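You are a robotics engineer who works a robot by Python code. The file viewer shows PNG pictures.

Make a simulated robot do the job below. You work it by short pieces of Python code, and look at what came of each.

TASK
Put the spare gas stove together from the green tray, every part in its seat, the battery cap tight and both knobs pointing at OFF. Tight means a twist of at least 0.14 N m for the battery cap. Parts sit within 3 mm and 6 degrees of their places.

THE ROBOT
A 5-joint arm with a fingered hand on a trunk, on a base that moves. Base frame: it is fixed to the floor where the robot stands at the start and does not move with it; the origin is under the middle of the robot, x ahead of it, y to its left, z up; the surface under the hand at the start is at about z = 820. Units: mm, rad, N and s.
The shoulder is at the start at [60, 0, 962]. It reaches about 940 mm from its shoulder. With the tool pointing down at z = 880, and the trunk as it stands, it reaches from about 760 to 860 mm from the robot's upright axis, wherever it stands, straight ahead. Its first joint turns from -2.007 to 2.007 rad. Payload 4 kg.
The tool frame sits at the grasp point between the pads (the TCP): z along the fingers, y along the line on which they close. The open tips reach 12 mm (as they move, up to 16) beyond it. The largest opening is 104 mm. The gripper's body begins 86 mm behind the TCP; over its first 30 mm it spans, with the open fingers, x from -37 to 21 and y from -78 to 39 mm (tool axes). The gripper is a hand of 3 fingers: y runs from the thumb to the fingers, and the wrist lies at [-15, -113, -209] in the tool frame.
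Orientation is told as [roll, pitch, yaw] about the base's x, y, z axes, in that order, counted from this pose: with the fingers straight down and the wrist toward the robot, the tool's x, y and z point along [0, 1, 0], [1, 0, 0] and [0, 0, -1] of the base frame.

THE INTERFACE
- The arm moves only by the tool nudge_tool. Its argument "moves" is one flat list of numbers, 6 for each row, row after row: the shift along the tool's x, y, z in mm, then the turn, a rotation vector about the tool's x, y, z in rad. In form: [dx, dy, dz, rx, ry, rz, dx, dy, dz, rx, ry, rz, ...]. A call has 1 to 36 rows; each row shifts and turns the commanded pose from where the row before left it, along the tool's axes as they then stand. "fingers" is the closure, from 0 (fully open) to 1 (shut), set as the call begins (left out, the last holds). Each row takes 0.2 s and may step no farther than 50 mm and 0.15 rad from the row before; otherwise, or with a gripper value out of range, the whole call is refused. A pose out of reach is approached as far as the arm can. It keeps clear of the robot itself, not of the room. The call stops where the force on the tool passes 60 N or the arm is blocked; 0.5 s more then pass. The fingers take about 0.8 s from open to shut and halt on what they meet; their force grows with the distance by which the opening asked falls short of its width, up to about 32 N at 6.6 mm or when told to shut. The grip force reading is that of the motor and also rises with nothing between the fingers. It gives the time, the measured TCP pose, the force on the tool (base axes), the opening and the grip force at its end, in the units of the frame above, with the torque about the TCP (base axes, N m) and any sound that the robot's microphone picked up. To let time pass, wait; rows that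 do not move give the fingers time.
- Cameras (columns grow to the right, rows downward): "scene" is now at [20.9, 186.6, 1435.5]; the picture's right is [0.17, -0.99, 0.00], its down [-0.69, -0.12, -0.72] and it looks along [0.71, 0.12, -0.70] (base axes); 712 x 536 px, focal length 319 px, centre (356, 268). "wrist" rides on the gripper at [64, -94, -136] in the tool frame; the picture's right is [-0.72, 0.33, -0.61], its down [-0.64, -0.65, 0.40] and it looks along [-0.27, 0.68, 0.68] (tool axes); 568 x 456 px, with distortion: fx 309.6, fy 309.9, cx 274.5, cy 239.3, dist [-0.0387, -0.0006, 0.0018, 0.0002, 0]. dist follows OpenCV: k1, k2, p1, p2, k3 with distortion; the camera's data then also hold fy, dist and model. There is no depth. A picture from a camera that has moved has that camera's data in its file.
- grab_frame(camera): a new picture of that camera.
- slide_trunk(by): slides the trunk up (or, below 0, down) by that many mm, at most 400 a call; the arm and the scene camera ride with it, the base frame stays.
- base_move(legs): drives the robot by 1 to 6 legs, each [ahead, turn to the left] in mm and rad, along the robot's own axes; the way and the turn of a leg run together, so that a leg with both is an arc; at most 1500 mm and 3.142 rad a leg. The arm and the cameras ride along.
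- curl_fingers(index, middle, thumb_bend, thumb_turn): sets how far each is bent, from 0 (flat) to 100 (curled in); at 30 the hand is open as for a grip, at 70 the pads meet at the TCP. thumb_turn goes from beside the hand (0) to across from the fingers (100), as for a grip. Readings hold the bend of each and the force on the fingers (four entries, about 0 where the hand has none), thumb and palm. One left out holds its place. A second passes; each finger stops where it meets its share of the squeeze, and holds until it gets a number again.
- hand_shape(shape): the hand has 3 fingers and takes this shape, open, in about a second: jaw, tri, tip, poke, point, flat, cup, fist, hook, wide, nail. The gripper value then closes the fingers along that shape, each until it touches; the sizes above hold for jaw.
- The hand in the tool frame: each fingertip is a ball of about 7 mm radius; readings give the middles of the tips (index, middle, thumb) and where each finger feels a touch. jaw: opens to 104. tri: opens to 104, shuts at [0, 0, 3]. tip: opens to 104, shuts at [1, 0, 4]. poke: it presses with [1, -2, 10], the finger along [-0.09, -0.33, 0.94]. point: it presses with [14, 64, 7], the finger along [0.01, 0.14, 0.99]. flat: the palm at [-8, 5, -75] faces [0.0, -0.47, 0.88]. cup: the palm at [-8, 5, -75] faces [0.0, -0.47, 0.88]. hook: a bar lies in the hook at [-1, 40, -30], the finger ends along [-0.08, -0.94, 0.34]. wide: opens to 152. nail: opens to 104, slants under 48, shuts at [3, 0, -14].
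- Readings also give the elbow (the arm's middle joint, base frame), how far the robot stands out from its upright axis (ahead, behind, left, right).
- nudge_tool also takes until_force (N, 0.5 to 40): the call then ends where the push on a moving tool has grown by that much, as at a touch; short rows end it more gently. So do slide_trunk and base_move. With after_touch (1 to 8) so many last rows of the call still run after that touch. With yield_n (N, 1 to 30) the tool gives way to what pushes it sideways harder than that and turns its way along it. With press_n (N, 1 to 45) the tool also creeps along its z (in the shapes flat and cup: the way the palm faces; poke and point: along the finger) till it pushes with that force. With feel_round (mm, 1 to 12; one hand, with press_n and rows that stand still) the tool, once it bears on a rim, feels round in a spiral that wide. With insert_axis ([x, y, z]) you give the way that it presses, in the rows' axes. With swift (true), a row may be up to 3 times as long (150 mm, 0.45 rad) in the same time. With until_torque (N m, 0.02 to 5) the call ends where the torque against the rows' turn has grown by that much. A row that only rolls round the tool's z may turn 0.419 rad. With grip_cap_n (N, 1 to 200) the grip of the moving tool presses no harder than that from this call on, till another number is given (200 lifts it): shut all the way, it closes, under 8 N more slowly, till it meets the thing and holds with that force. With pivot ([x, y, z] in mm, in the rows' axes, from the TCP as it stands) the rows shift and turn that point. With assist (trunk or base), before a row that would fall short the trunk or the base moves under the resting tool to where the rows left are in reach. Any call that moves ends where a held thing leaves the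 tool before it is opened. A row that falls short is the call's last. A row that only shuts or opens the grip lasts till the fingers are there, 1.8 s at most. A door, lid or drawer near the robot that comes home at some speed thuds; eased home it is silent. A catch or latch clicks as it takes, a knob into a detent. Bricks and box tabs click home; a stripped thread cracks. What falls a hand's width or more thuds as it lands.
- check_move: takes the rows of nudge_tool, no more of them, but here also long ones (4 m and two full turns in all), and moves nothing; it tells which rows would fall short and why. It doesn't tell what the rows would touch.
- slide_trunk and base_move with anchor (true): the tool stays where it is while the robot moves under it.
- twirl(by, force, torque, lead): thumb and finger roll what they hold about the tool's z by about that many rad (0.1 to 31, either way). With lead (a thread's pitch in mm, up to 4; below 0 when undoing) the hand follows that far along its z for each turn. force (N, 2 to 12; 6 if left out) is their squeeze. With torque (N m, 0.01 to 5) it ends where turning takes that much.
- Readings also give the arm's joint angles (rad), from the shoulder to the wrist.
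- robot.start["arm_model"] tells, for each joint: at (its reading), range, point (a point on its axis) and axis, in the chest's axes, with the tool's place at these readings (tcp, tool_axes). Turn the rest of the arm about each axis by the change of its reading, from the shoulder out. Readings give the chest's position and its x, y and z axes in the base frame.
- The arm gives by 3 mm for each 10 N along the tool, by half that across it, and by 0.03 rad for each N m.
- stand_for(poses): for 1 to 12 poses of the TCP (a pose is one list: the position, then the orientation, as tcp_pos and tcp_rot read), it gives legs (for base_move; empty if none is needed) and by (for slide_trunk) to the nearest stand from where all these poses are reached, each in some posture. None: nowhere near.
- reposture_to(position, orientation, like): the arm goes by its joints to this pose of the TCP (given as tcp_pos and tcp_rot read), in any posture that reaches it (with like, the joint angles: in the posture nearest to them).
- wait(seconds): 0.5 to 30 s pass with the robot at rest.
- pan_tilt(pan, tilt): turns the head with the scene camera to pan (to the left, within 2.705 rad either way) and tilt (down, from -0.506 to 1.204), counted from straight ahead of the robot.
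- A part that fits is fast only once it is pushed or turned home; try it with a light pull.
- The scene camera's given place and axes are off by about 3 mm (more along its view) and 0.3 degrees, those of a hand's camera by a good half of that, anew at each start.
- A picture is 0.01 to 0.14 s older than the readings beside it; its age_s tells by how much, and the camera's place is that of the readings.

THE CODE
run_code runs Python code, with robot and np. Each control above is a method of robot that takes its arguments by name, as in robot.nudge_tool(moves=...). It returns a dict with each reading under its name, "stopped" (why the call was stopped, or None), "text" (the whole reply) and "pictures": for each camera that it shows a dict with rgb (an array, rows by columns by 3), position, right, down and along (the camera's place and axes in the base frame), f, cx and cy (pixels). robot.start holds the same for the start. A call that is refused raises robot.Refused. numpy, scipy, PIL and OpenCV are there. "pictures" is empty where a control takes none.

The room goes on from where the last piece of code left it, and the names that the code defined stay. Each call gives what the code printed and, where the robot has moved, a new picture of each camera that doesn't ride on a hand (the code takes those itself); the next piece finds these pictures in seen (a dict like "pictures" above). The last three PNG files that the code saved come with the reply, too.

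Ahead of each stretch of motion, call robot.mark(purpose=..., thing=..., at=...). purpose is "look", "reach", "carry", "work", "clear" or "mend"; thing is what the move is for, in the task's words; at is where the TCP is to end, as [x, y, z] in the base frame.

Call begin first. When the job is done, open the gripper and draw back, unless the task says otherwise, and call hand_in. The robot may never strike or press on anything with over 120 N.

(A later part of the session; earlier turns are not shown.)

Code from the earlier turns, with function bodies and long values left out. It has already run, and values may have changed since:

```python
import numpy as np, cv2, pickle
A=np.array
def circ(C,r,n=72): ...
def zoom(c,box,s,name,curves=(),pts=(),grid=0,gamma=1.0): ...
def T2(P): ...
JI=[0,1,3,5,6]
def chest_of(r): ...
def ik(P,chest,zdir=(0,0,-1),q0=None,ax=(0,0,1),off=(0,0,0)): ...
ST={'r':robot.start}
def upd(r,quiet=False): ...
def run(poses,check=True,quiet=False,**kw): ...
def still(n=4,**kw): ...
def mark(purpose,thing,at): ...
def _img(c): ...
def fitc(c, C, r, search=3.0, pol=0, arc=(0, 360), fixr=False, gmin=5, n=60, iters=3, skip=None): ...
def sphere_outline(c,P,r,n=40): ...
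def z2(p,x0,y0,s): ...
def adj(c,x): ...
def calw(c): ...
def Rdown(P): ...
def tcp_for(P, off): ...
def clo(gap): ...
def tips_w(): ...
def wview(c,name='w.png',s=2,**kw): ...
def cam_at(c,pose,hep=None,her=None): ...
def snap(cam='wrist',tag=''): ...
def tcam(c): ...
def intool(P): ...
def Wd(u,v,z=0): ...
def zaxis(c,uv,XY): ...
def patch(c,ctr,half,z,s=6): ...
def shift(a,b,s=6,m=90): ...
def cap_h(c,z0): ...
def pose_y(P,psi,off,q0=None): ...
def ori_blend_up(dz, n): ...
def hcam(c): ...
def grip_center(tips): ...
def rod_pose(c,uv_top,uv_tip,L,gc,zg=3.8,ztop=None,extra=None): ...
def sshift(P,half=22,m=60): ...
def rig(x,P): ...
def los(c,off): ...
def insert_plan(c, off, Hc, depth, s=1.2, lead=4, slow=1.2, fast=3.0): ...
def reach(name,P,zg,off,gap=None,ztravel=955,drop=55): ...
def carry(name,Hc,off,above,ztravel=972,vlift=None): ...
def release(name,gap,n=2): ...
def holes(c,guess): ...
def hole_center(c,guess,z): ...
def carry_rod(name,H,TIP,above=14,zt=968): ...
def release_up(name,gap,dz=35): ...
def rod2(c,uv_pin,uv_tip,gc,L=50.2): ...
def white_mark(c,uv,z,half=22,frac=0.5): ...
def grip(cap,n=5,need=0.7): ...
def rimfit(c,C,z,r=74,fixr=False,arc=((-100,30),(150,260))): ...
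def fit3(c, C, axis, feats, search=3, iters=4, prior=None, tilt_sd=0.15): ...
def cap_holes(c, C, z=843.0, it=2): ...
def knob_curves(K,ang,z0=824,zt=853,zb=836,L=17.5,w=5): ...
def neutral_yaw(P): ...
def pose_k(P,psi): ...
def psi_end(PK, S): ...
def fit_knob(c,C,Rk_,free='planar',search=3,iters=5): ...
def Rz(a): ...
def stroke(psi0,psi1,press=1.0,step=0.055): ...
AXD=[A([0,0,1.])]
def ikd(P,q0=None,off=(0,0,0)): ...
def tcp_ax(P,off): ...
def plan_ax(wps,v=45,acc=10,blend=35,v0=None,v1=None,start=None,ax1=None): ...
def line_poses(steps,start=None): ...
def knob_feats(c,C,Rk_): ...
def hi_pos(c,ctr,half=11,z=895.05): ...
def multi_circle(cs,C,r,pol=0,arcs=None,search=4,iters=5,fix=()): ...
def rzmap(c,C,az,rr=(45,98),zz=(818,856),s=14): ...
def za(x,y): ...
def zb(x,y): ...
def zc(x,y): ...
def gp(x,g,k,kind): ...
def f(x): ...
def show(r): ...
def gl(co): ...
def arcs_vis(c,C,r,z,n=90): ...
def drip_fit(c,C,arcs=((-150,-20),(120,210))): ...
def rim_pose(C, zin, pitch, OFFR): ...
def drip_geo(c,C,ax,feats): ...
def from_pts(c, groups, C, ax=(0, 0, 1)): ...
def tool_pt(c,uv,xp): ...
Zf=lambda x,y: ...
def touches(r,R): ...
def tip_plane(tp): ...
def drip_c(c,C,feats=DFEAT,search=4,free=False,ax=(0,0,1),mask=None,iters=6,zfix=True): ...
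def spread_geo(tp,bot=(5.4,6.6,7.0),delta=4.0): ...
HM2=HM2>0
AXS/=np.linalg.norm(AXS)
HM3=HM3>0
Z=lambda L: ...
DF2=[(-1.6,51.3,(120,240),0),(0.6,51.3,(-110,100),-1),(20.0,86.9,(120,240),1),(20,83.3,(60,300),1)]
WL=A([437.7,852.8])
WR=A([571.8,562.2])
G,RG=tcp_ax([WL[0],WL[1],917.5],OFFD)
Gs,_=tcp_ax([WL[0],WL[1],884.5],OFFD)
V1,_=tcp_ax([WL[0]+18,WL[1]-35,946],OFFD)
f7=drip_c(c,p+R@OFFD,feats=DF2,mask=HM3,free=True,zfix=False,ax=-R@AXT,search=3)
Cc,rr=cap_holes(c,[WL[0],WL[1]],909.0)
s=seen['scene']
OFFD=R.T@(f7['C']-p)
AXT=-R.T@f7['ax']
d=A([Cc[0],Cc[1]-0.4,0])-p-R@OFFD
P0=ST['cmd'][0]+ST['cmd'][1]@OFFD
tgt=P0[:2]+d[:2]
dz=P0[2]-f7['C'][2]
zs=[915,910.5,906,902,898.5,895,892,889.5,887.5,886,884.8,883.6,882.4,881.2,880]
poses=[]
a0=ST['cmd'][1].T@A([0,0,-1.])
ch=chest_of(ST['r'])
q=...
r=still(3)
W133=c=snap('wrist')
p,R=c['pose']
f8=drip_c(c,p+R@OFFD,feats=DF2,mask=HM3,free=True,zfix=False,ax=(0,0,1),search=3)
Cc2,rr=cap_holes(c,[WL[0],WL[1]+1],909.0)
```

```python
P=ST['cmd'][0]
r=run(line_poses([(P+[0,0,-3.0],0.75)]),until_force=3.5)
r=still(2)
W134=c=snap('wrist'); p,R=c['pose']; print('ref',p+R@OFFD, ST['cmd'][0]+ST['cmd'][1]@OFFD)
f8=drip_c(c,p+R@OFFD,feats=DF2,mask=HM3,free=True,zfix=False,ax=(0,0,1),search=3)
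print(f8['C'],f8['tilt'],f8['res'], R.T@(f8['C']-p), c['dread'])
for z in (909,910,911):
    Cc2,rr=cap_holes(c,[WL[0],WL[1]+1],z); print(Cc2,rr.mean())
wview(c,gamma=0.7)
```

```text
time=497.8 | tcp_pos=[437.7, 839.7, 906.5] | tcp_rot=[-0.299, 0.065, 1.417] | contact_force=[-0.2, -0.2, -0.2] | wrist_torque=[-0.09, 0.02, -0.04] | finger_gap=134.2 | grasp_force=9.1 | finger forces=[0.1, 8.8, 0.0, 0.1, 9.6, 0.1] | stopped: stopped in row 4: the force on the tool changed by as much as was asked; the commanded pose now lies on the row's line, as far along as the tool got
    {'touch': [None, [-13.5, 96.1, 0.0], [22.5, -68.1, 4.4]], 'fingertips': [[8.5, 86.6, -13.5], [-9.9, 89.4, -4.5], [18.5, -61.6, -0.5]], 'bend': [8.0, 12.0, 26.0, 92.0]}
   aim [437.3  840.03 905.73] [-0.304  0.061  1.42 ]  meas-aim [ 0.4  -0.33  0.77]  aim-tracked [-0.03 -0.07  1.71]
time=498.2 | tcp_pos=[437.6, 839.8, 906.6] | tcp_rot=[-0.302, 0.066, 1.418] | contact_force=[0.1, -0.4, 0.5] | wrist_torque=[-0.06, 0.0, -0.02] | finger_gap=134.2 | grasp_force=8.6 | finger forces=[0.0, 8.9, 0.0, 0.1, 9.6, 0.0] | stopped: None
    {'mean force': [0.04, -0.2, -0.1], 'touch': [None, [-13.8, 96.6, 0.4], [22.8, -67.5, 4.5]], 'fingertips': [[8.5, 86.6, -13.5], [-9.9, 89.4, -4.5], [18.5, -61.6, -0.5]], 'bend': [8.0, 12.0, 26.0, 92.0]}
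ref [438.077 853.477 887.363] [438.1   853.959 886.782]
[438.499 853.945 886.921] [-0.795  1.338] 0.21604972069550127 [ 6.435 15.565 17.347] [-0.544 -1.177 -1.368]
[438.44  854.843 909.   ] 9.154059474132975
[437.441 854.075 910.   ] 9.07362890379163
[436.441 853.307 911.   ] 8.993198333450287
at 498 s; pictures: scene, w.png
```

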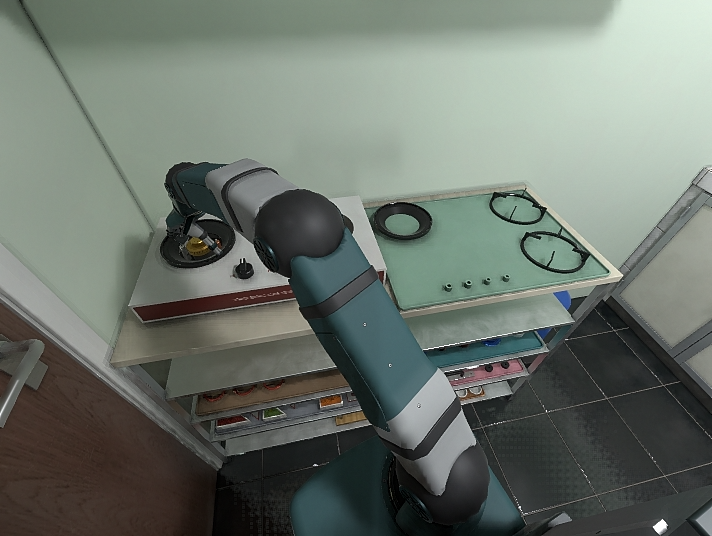

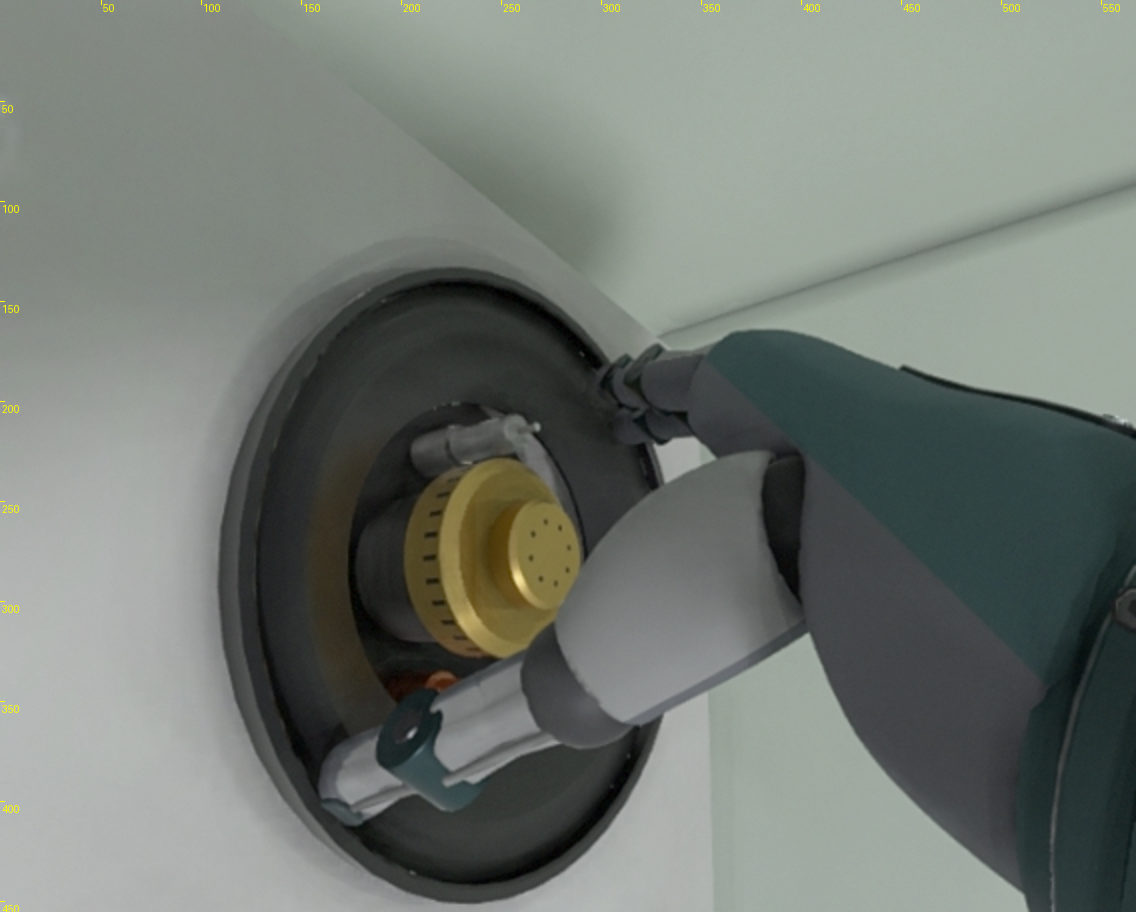

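```python
P=ST['cmd'][0].copy()
mark('clear','drip tray',P+[8,-20,40])
r=robot.curl_fingers(middle=14,thumb_bend=35,thumb_turn=100); upd(r)
print(r['fingertips'],r['finger forces'],r['touch'])
c=snap('wrist'); wview(c,gamma=0.7)
s=snap('scene'); zoom(s,(140,190,260,290),8,'z.png',gamma=0.7)
```

```text
time=499.3 | tcp_pos=[437.2, 839.1, 905.1] | tcp_rot=[-0.302, 0.061, 1.42] | contact_force=[0.7, 0.1, -0.7] | wrist_torque=[-0.02, -0.02, -0.01] | finger_gap=124.3 | grasp_force=0.0 | finger forces=[0.1, 0.0, 0.0, 0.0, 0.0, 0.1] | stopped: None
    {'mean force': [-0.14, -0.16, 0.17], 'fingertips': [[9.8, 84.6, -12.3], [-11.5, 86.8, -4.3], [-1.2, -52.4, 3.2]], 'bend': [9.0, 13.0, 33.0, 100.0]}
Traceback (most recent call last):
  File "code187", line 4, in <module>
    print(r['fingertips'],r['finger forces'],r['touch'])
                                             ~^^^^^^^^^
KeyError: 'touch'
at 499 s; pictures: scene
```

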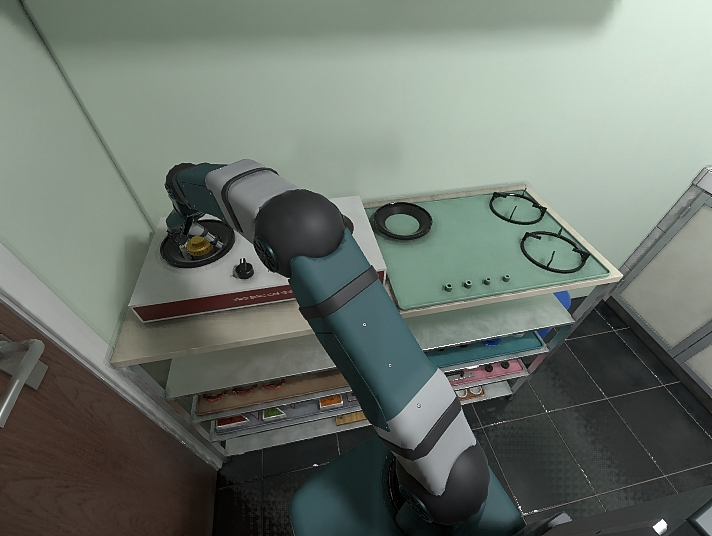

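```python
W135=c=snap('wrist'); p,R=c['pose']
f9=drip_c(c,[438,854,886],feats=DF2,mask=HM3|HM2,free=True,zfix=False,ax=(0,0,1),search=3)
print(f9['C'],f9['tilt'],f9['res'], c['dread'])
for z in (908,909,910):
    Cc2,rr=cap_holes(c,[WL[0],WL[1]+1],z); print(Cc2,rr.mean())
wview(c,gamma=0.7,curves=f9['curves'])
s=snap('scene')
fs=fitc(s,[725,372,826.5],51.3,search=4,fixr=True); print(fs['C'],fs['r'])
fs=fitc(s,fs['C'],51.3,search=2,fixr=True); print(fs['C'],fs['r'])
C_=fs['C']
zoom(s,(350,180,460,260),9,'z.png',gamma=0.7,curves=[circ(C_,51.3),circ([C_[0],C_[1],846.3],87)])
print(T2(C_))
```

```text
[437.836 854.188 886.14 ] [ 2.429 -0.218] 0.17469993668538114 [ 0.209 -0.083  0.524]
[439.679 855.803 908.   ] 9.20222538785811
[438.669 855.028 909.   ] 9.121369972213135
[437.658 854.253 910.   ] 9.04051455656817
[725.455 372.909 826.5  ] 51.3
[725.445 372.909 826.5  ] 51.3
[815.  26.]
at 499 s; pictures: w.png, z.png
```

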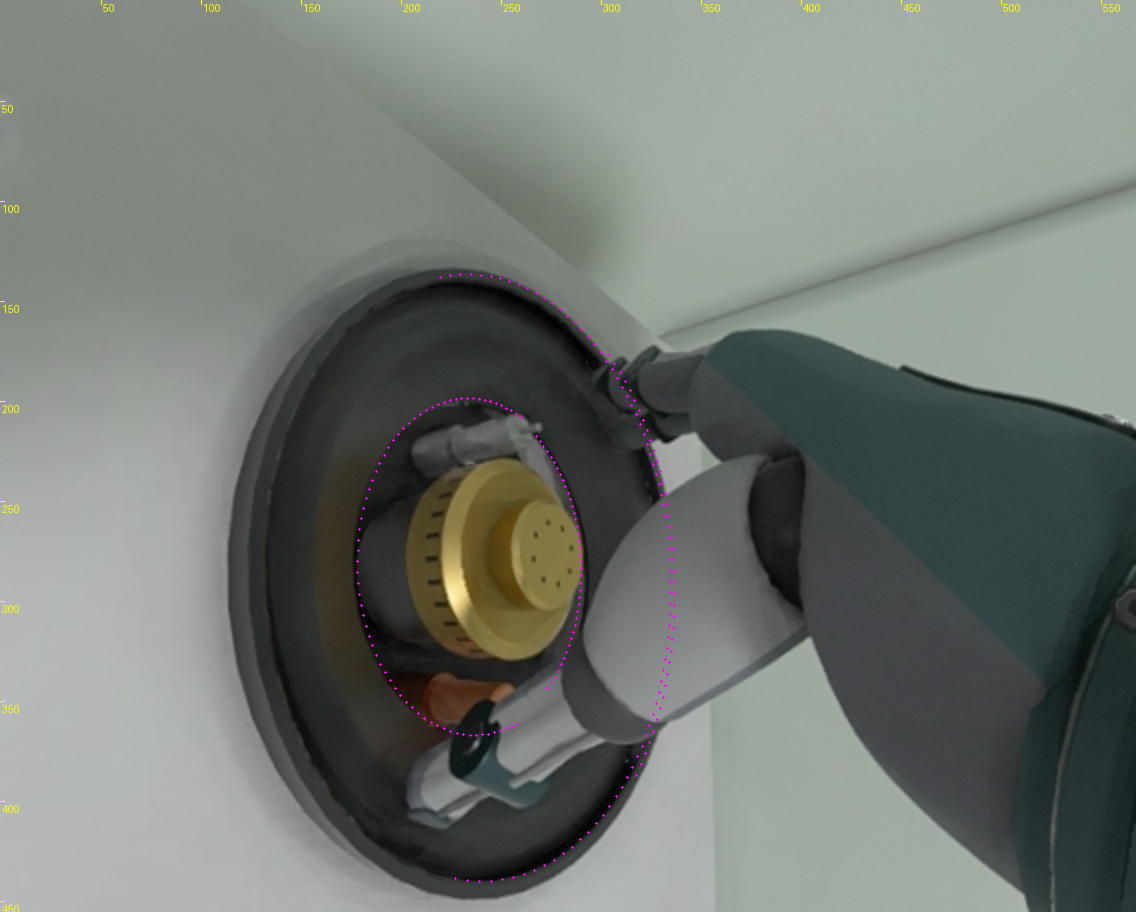

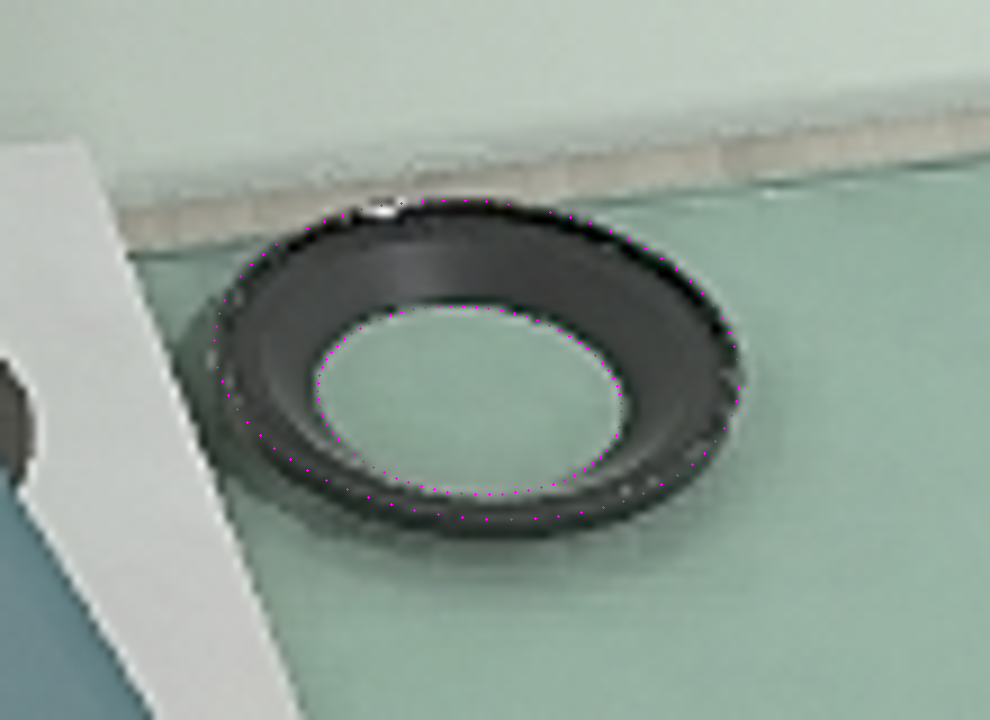

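```python
D1=A([725.4,372.9])
tp0=A([[9.6,83.8,-11.9],[-10.6,93.5,-8.3],[0.5,-55,3.2]])
AXS,OFFS,e_,s_=spread_geo(tp0); print(AXS,OFFS)
P=ST['cmd'][0].copy()
poses=plan_ax([P+[0,0,22],P+[10,-22,48]],v=22,acc=8,blend=15)
r=run(poses)
W136=c=snap('wrist'); p,R=c['pose']
DF3=[(10.7,86.9,(-62,62),0),(20.0,86.9,(80,280),0)]
f9=drip_c(c,[438,854,885.5],feats=DF3,mask=HM2,free=True,zfix=False,ax=(0,0,1),search=3)
print(f9['C'],f9['tilt'],f9['res'], c['dread'])
for z in (908,909,910):
    Cc2,rr=cap_holes(c,[WL[0],WL[1]+1],z); print(Cc2,rr.mean())
wview(c,gamma=0.7,curves=f9['curves'])
```

```text
[0.277 0.097 0.956] [-8.882 19.051 -1.421]
time=500.8 | tcp_pos=[446.5, 817.5, 952.7] | tcp_rot=[-0.306, 0.059, 1.393] | contact_force=[-0.2, -0.9, 0.1] | wrist_torque=[0.02, 0.01, -0.01] | finger_gap=123.9 | grasp_force=0.0 | finger forces=[0.0, 0.1, 0.0, 0.0, 0.0, 0.1] | stopped: None
    {'fingertips': [[9.9, 84.4, -12.5], [-10.6, 86.1, -3.7], [-2.5, -52.4, 2.2]], 'bend': [9.0, 14.0, 33.0, 100.0]}
[438.878 853.303 884.626] [0.269 0.108] 0.11830903930332436 [-0.004 -0.806  0.846]
[438.667 854.951 908.   ] 9.116857043662682
[438.01  854.292 909.   ] 9.060434836264719
[437.354 853.633 910.   ] 9.00401262886675
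at 501 s; pictures: scene, w.png
```

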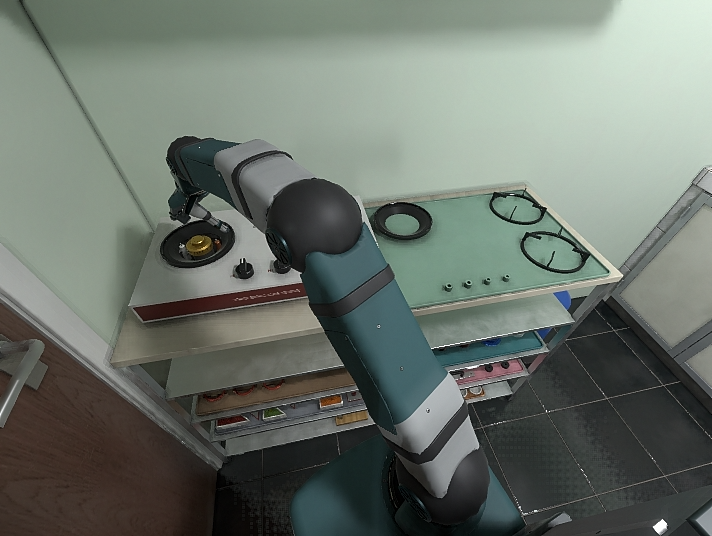

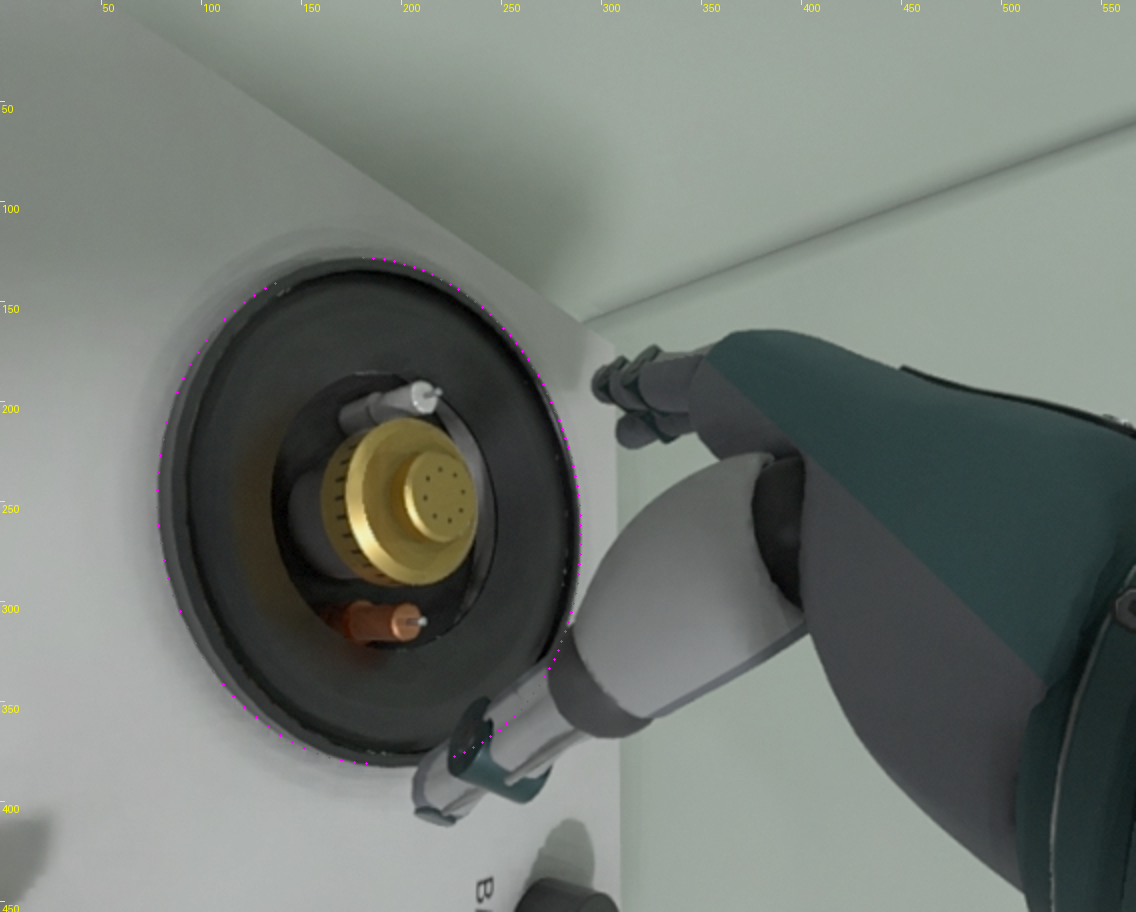

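```python
DL=f9['C'].copy(); CAPL=A([438.3,854.6])
AXD[0]=A(AXS)
G,RG=tcp_ax([D1[0],D1[1],857.0],OFFS)
mark('reach','drip tray',G+[0,0,-11])
r=robot.curl_fingers(index=11,middle=9,thumb_bend=34,thumb_turn=100); upd(r)
P=ST['cmd'][0].copy()
V=G+[-12,22,0]; V[2]=948
poses=plan_ax([V,G+[0,0,25],G],v=42,acc=10,blend=40)
for P_,R_ in poses:
    tt=P_+(R_@tp0.T).T; print(np.round(T2(P_)),round(P_[2]),np.round([T2(t)[1] for t in tt]),np.round(tt[:,2]))
```

```text
time=501.8 | tcp_pos=[446.6, 817.4, 952.9] | tcp_rot=[-0.306, 0.059, 1.393] | contact_force=[-0.5, 0.4, -0.1] | wrist_torque=[0.01, 0.02, 0.0] | finger_gap=126.8 | grasp_force=0.1 | finger forces=[0.1, 0.0, 0.0, 0.0, 0.0, 0.0] | stopped: None
    {'mean force': [-0.06, -0.03, -0.08], 'fingertips': [[9.9, 84.4, -12.5], [-11.0, 94.2, -9.4], [-0.3, -54.6, 3.9]], 'bend': [9.0, 9.0, 33.0, 100.0]}
[755. 538.] 954 [614. 610. 494.] [957. 959. 954.]
[757. 520.] 953 [594. 590. 476.] [957. 959. 954.]
[759. 493.] 953 [566. 560. 450.] [956. 958. 953.]
[762. 457.] 953 [527. 521. 416.] [956. 957. 953.]
[765. 417.] 952 [484. 477. 379.] [955. 957. 953.]
[768. 377.] 952 [441. 432. 341.] [954. 956. 952.]
[771. 338.] 951 [398. 387. 304.] [954. 955. 952.]
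[774. 298.] 951 [354. 342. 268.] [953. 955. 952.]
[777. 258.] 950 [310. 297. 231.] [952. 954. 952.]
[781. 218.] 950 [266. 252. 194.] [952. 953. 951.]
[784. 179.] 949 [222. 206. 158.] [951. 952. 951.]
[787. 139.] 949 [177. 161. 121.] [950. 952. 951.]
[790.  99.] 948 [132. 115.  85.] [950. 951. 950.]
[793.  61.] 938 [90. 72. 50.] [939. 941. 940.]
[794.  42.] 908 [68. 50. 32.] [909. 911. 910.]
[795.  34.] 882 [59. 41. 25.] [883. 884. 884.]
[795.  31.] 864 [56. 38. 23.] [865. 866. 866.]
[795.  31.] 855 [56. 38. 23.] [856. 857. 857.]
at 502 s; pictures: scene
```

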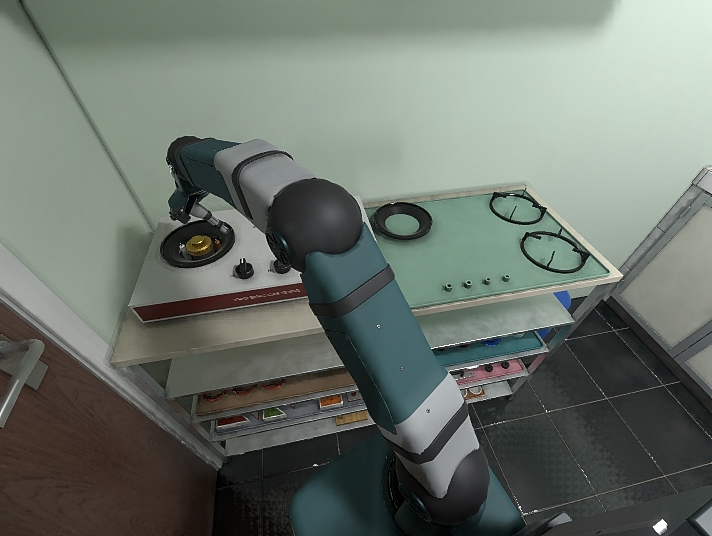

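```python
r=run(poses)
r=still(2)
W137=c=snap('wrist'); p,R=c['pose']
f10=drip_c(c,[D1[0],D1[1],826.3],mask=HM2)
tp=A(r['fingertips']); print(tp)
print(f10['C'],f10['res'],c['dread'],'OFFS pt',p+R@OFFS)
TT=p+(R@tp.T).T; print(TT, np.linalg.norm(TT[:,:2]-f10['C'][:2],axis=1))
wview(c,gamma=0.7,curves=f10['curves'])
```

```text
time=505.8 | tcp_pos=[705.4, 370.0, 855.3] | tcp_rot=[-0.281, 0.1, 0.594] | contact_force=[-0.5, 0.1, -0.3] | wrist_torque=[0.03, -0.04, 0.0] | finger_gap=126.8 | grasp_force=0.1 | finger forces=[0.0, 0.0, 0.1, 0.0, 0.1, 0.0] | stopped: None
    {'fingertips': [[9.9, 84.4, -12.5], [-11.7, 94.1, -8.1], [-0.3, -54.6, 3.9]], 'bend': [9.0, 9.0, 33.0, 100.0]}
time=506.4 | tcp_pos=[705.3, 370.3, 855.5] | tcp_rot=[-0.281, 0.1, 0.594] | contact_force=[-1.0, 0.7, -0.1] | wrist_torque=[0.01, 0.01, 0.0] | finger_gap=126.2 | grasp_force=0.0 | finger forces=[0.0, 0.0, 0.0, 0.0, 0.0, 0.1] | stopped: None
    {'mean force': [-0.07, -0.21, 0.25], 'fingertips': [[9.9, 84.4, -12.5], [-11.7, 94.1, -8.1], [-0.3, -54.6, 3.9]], 'bend': [9.0, 9.0, 33.0, 100.0]}
[[  9.9  84.4 -12.5]
 [-11.7  94.1  -8.1]
 [ -0.3 -54.6   3.9]]
[727.156 370.532 826.301] 0.2075636906751157 [-0.037  0.522 -0.419] OFFS pt [725.571 373.045 857.126]
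[[768.152 427.191 856.12 ]
 [788.578 414.457 856.924]
 [660.389 337.3   856.897]] [69.936 75.512 74.58 ]
at 506 s; pictures: scene, w.png
```

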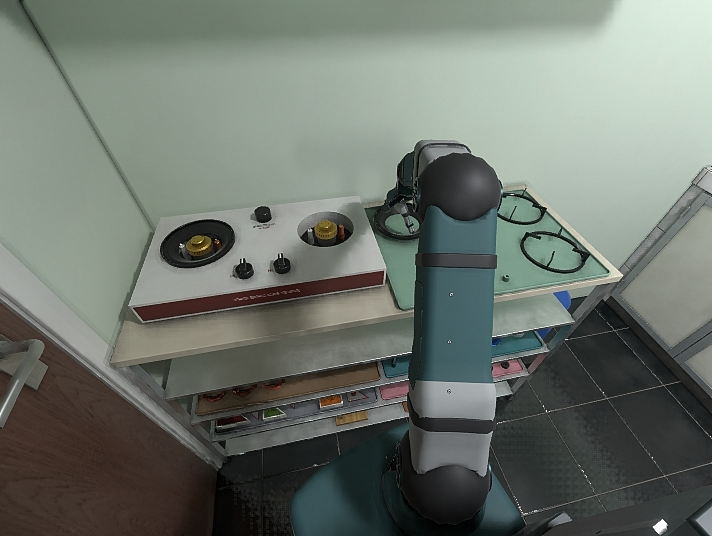

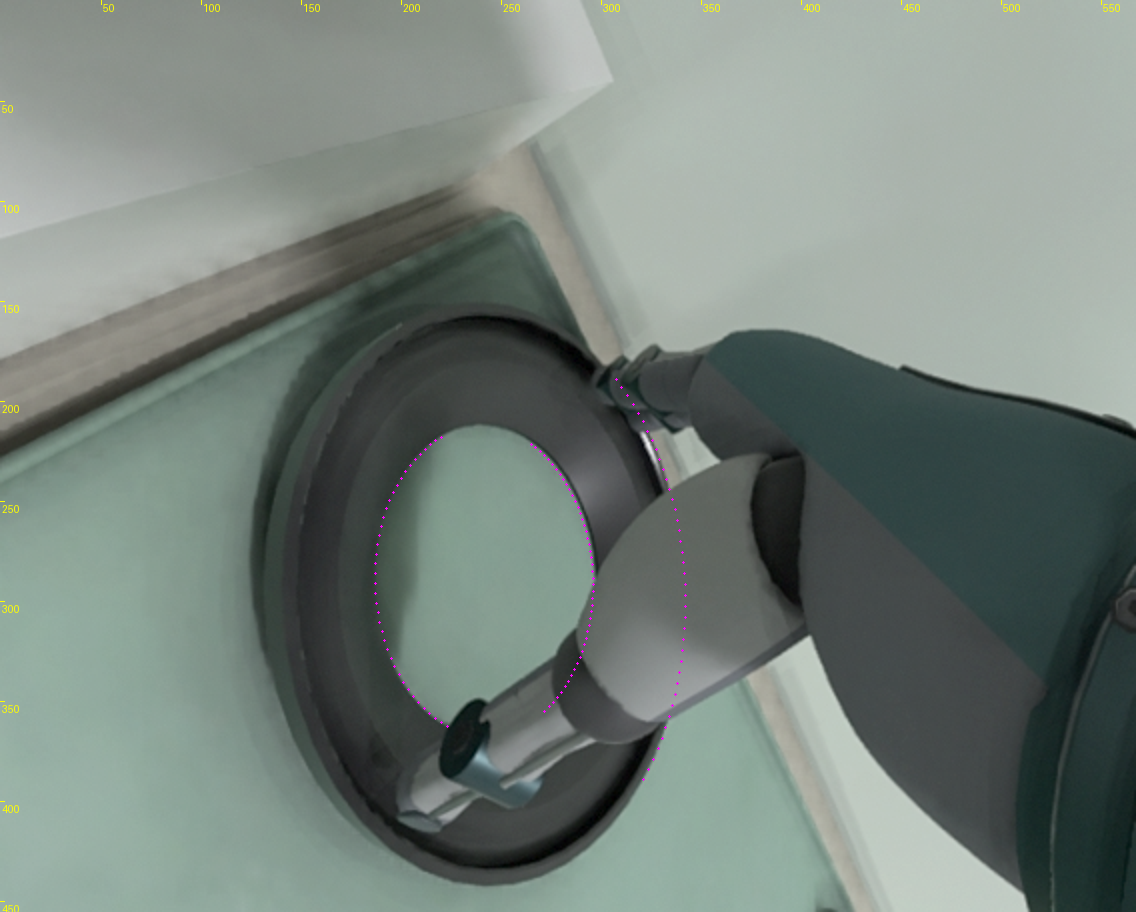

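```python
AXS,OFFS,e_,s_=spread_geo(tp); AXD[0]=A(AXS)
ew=R@e_; ew[2]=0
d=f10['C'][:2]+1.0*ew[:2]-(p+R@OFFS)[:2]
print(d,AXS)
P=ST['cmd'][0]+[d[0],d[1],0]
poses=line_poses([(P+[0,0,-3],3.5),(P+[0,0,-9],2.0),(P+[0,0,-15],1.0)])
r=run(poses,until_force=4)
W138=c=snap('wrist'); p,R=c['pose']; tp=A(r['fingertips'])
f11=drip_c(c,f10['C'],mask=HM2)
TT=p+(R@tp.T).T; print(f11['C'],TT, np.linalg.norm(TT[:,:2]-f11['C'][:2],axis=1))
wview(c,gamma=0.7,curves=f11['curves'])
```

```text
[ 1.467 -1.405] [0.295 0.102 0.95 ]
time=509.2 | tcp_pos=[707.0, 367.5, 844.0] | tcp_rot=[-0.3, 0.095, 0.614] | contact_force=[-0.7, 0.4, 1.4] | wrist_torque=[0.07, -0.08, 0.03] | finger_gap=130.0 | grasp_force=1.1 | finger forces=[0.6, 1.0, 0.0, 0.0, 0.8, 0.1] | stopped: stopped in row 11: the force on the tool changed by as much as was asked; the commanded pose now lies on the row's line, as far along as the tool got
    {'touch': [[10.9, 87.4, -7.8], [-10.1, 93.9, -2.0], [2.2, -57.8, 8.7]], 'fingertips': [[9.6, 87.5, -14.5], [-11.9, 93.2, -8.1], [-0.1, -57.1, 2.0]], 'bend': [8.0, 9.0, 32.0, 100.0]}
   aim [705.89 367.32 843.35] [-0.301  0.103  0.619]  meas-aim [1.11 0.18 0.65]  aim-tracked [-0.4  -0.12  3.3 ]
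[725.911 370.489 826.302] [[770.008 429.888 845.858]
 [787.643 414.901 845.547]
 [659.86  334.283 847.407]] [73.979 76.048 75.323]
at 509 s; pictures: scene, w.png
```

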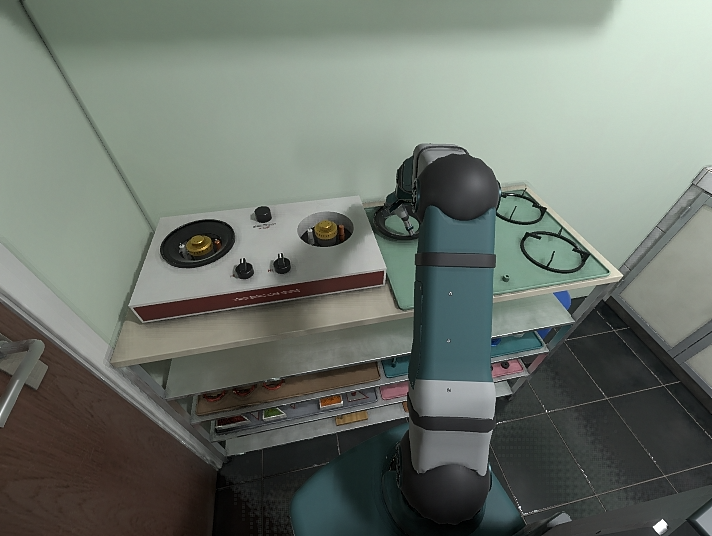

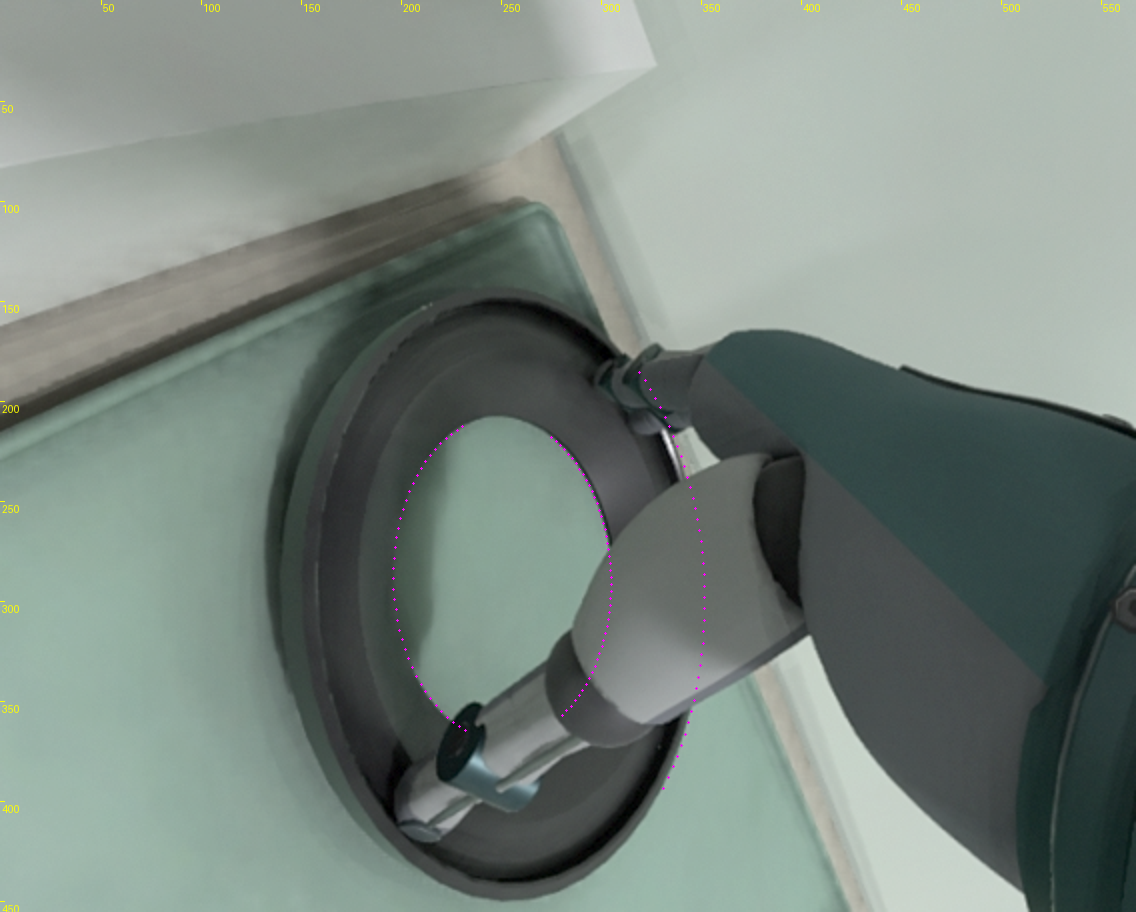

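```python
r=robot.curl_fingers(middle=3,thumb_bend=27,thumb_turn=100); upd(r)
W139=c=snap('wrist'); wview(c,gamma=0.7)
ff=r['finger forces']
if ff[1]>5 and ff[4]>5:
    Gs,_=tcp_ax([WR[0],WR[1],884.5],OFFD)
    mark('carry','drip tray',Gs)
    P=ST['cmd'][0].copy()
    r=run(line_poses([(P+[0,0,4],2.0),(P+[0,0,16],3.0)]))
    print(ST['cmd'][0]-P)
    r=still(3)
    W140=c=snap('wrist'); wview(c,'w2.png',gamma=0.7)
```

```text
time=510.2 | tcp_pos=[705.6, 368.5, 844.7] | tcp_rot=[-0.299, 0.098, 0.613] | contact_force=[0.5, -1.6, 3.5] | wrist_torque=[0.09, -0.13, 0.01] | finger_gap=131.1 | grasp_force=10.4 | finger forces=[0.1, 10.0, 0.1, 0.1, 9.5, 0.0] | stopped: None
    {'mean force': [0.51, -0.03, 2.4], 'touch': [None, [-13.5, 98.8, -4.0], [9.7, -66.5, 7.1]], 'fingertips': [[9.6, 87.5, -14.5], [-10.3, 93.5, -7.0], [6.4, -59.4, 2.6]], 'bend': [8.0, 9.0, 34.0, 97.0]}
time=511.7 | tcp_pos=[704.4, 366.6, 859.4] | tcp_rot=[-0.3, 0.104, 0.616] | contact_force=[-0.3, 0.0, -1.1] | wrist_torque=[0.0, 0.04, 0.02] | finger_gap=132.1 | grasp_force=8.1 | finger forces=[0.0, 8.4, 0.0, 0.1, 8.0, 0.0] | stopped: None
    {'touch': [None, [-12.8, 98.9, -3.0], [11.6, -66.1, 7.1]], 'fingertips': [[9.6, 87.5, -14.5], [-8.9, 93.9, -6.7], [7.5, -59.1, 2.7]], 'bend': [8.0, 10.0, 34.0, 96.0]}
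[ 0.  0. 16.]
time=512.4 | tcp_pos=[704.4, 366.5, 859.3] | tcp_rot=[-0.3, 0.104, 0.614] | contact_force=[0.4, 0.2, -1.2] | wrist_torque=[-0.03, -0.02, -0.02] | finger_gap=132.1 | grasp_force=8.3 | finger forces=[0.0, 8.5, 0.0, 0.1, 8.0, 0.0] | stopped: None
    {'mean force': [-0.23, -0.07, -1.0], 'touch': [None, [-12.3, 98.6, -2.5], [11.4, -65.3, 7.6]], 'fingertips': [[9.6, 87.5, -14.5], [-8.9, 93.9, -6.7], [7.5, -59.1, 2.7]], 'bend': [8.0, 10.0, 34.0, 96.0]}
at 512 s; pictures: scene, w.png, w2.png
```

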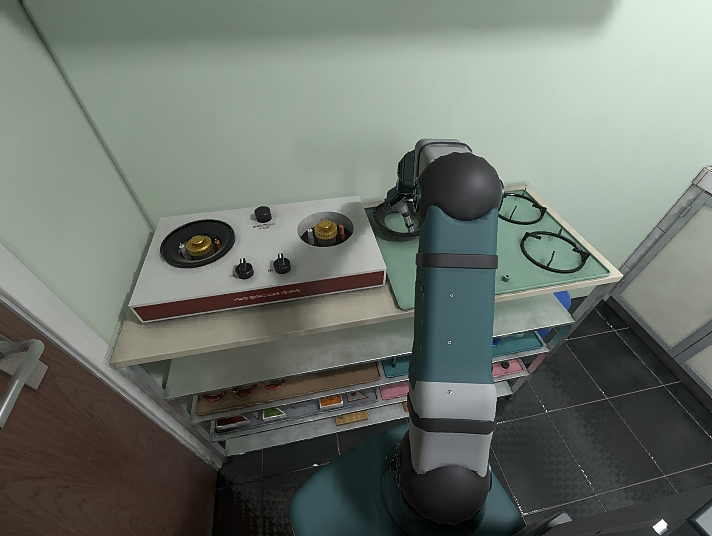

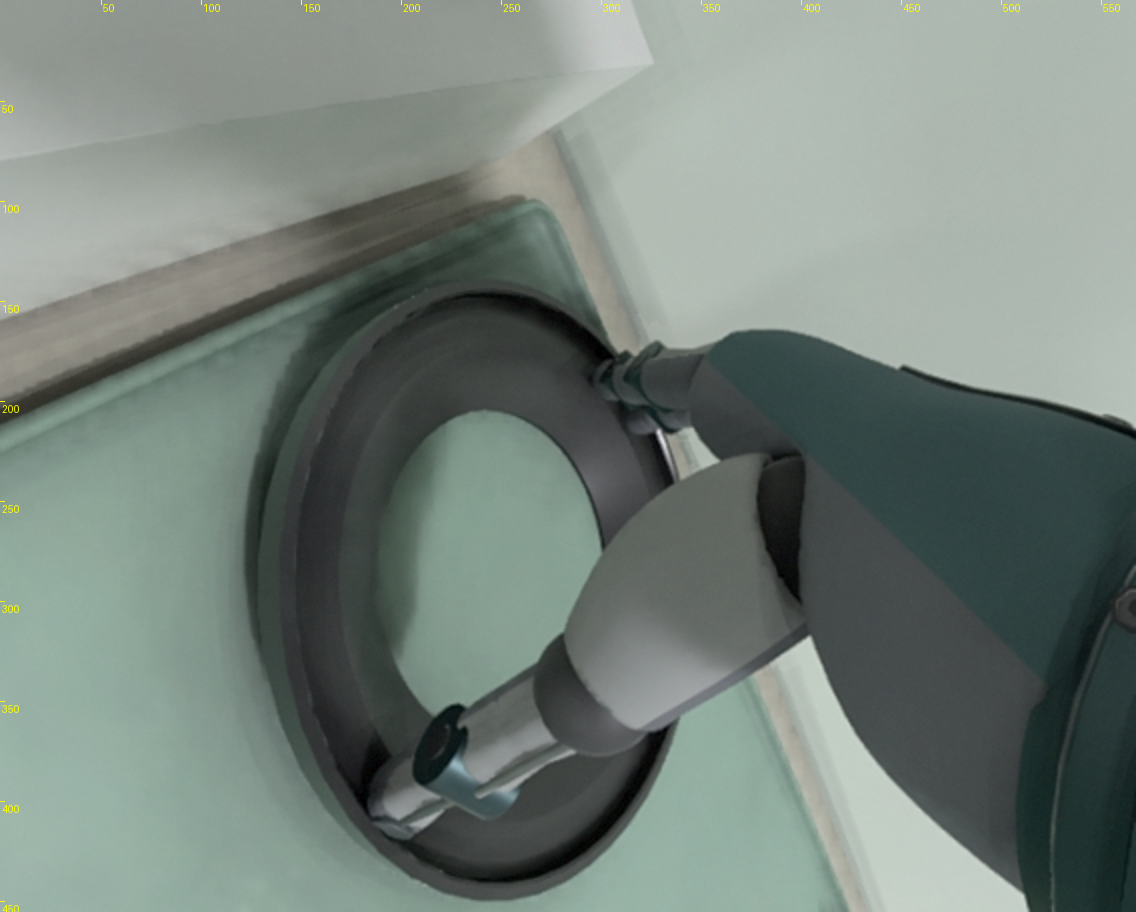

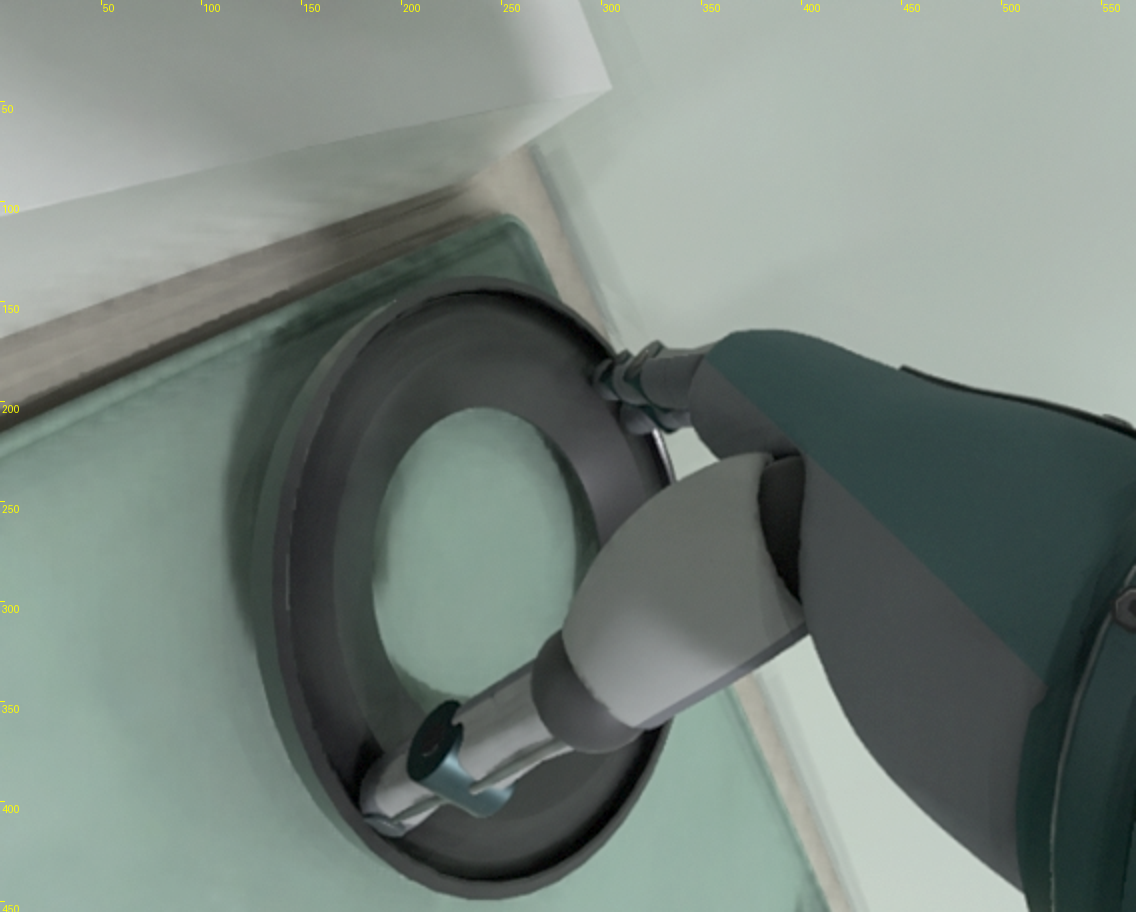

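```python
p,R=c['pose']
f12=drip_c(c,[722,374.5,841.5],feats=DF2,mask=HM3|HM2,free=True,zfix=False,ax=(0,0,1),search=4)
f12b=drip_c(c,f12['C'],feats=DF3,mask=HM3|HM2,free=True,zfix=False,ax=f12['ax'],search=3)
for f_ in (f12,f12b): print(f_['C'],f_['tilt'],f_['res'],R.T@(f_['C']-p))
wview(c,gamma=0.7,curves=f12['curves']+f12b['curves'])
```

```text
[720.34  373.397 841.177] [-0.111 -1.619] 0.16452175325070745 [ 1.687 17.338 16.974]
[720.307 372.862 840.155] [ 0.852 -0.353] 0.09189781785672235 [ 1.598 17.109 18.102]
at 512 s; pictures: w.png
```

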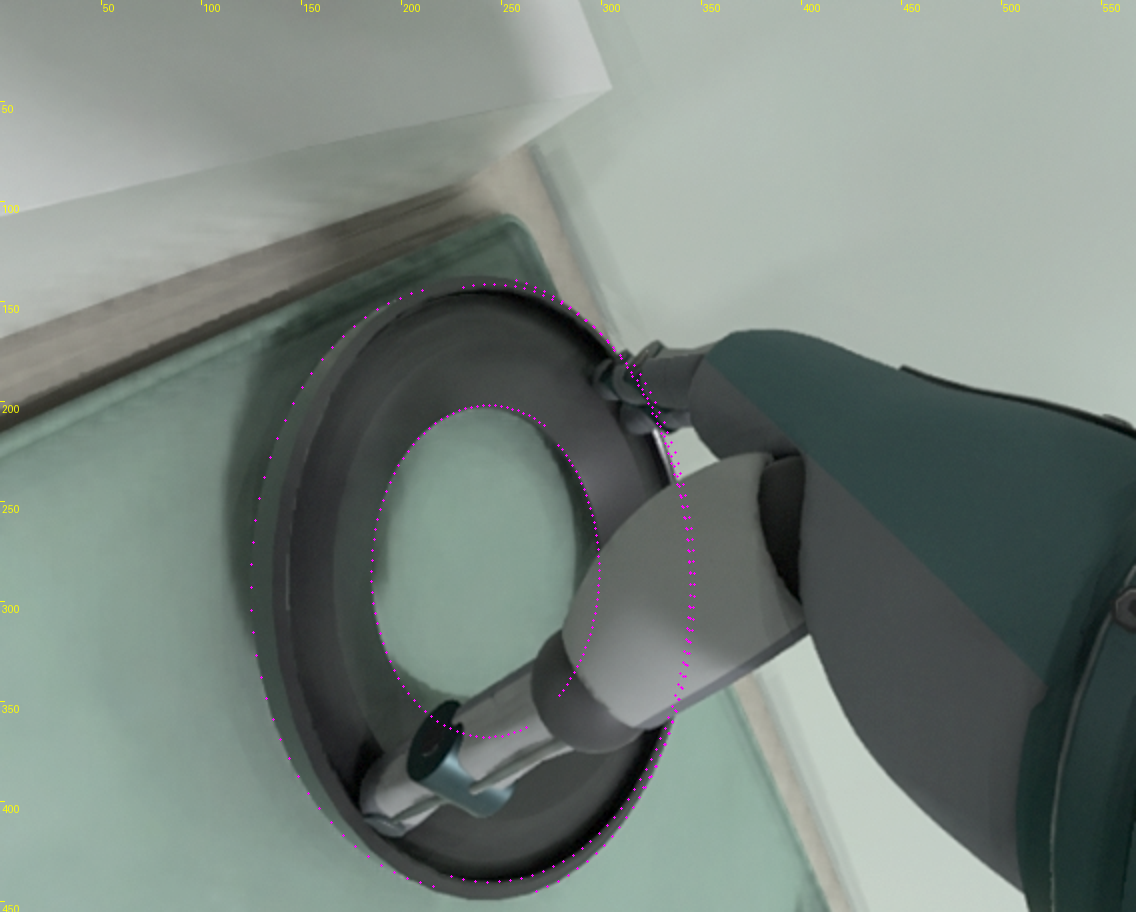

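```python
DFA=DF2+DF3[:1]
f12=drip_c(c,f12['C'],feats=DFA,mask=HM3|HM2,free=True,zfix=False,ax=(0,0,1),search=2.5); print(f12['C'],f12['tilt'])
OFFD=R.T@(f12['C']-p); AXT=-R.T@f12['ax']; AXD[0]=A(AXT)
G,_=tcp_ax([WR[0],WR[1],917.5],OFFD)
V0,_=tcp_ax([720,373,932],OFFD)
V1,_=tcp_ax([WR[0]+15,WR[1]-20,930],OFFD)
poses=plan_ax([V0,V1,G],v=26,acc=5,blend=35)
for P_,R_ in poses:
    X=P_+R_@OFFD; print(np.round(T2(X)),round(X[2]),end='; ')
ok=all((T2(P_+R_@OFFD)[1]+87<140) or (P_+R_@OFFD)[2]>912 for P_,R_ in poses); print(ok)
assert ok
r=run(poses)
r=still(2)
W141=c=snap('wrist'); p,R=c['pose']
f13=drip_c(c,p+R@OFFD,feats=DFA,mask=HM3|HM2,free=True,zfix=False,ax=-R@AXT,search=3)
print(f13['C'],f13['tilt'],f13['res'], R.T@(f13['C']-p), c['dread'])
for z in (908,909,910):
    Cc,rr=cap_holes(c,[WR[0],WR[1]],z); print(Cc,rr.mean())
wview(c,gamma=0.7,curves=f13['curves'])
```

```text
[720.369 373.432 841.141] [ 0.071 -1.566]
[811.  29.] 846; [811.  29.] 855; [811.  29.] 869; [811.  29.] 888; [810.  30.] 911; [807.  46.] 929; [801.  70.] 932; [795.  95.] 931; [790. 120.] 931; [784. 145.] 931; [778. 170.] 931; [773. 195.] 930; [767. 219.] 930; [763. 237.] 928; [760. 250.] 924; [758. 259.] 920; [757. 263.] 918; True
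time=516.3 | tcp_pos=[559.8, 550.7, 935.6] | tcp_rot=[-0.324, 0.117, 1.021] | contact_force=[-0.2, -0.3, -1.0] | wrist_torque=[0.01, -0.02, -0.01] | finger_gap=132.1 | grasp_force=8.0 | finger forces=[0.1, 8.4, 0.0, 0.0, 7.9, 0.0] | stopped: None
    {'touch': [None, [-14.0, 99.6, -2.8], [12.1, -66.7, 6.9]], 'fingertips': [[9.6, 87.5, -14.5], [-9.1, 91.5, -7.5], [7.5, -59.1, 2.7]], 'bend': [8.0, 10.0, 34.0, 96.0]}
time=516.7 | tcp_pos=[559.6, 550.9, 935.8] | tcp_rot=[-0.324, 0.117, 1.021] | contact_force=[0.2, -0.1, -0.6] | wrist_torque=[-0.02, 0.01, -0.01] | finger_gap=132.1 | grasp_force=8.4 | finger forces=[0.1, 8.4, 0.0, 0.1, 7.8, 0.1] | stopped: None
    {'mean force': [-0.21, 0.0, -1.11], 'touch': [None, [-13.3, 99.2, -2.8], [12.0, -67.0, 7.2]], 'fingertips': [[9.6, 87.5, -14.5], [-9.1, 91.5, -7.5], [7.5, -59.1, 2.7]], 'bend': [8.0, 10.0, 34.0, 96.0]}
[571.744 561.349 916.445] [0.917 0.183] 0.2368858435847813 [ 1.952 17.55  18.293] [-0.65  -1.957 -0.241]
[573.645 562.184 908.   ] 9.121550366942358
[572.672 561.992 909.   ] 9.059712948412459
[571.699 561.8   910.   ] 8.997875529882613
at 517 s; pictures: scene, w.png
```

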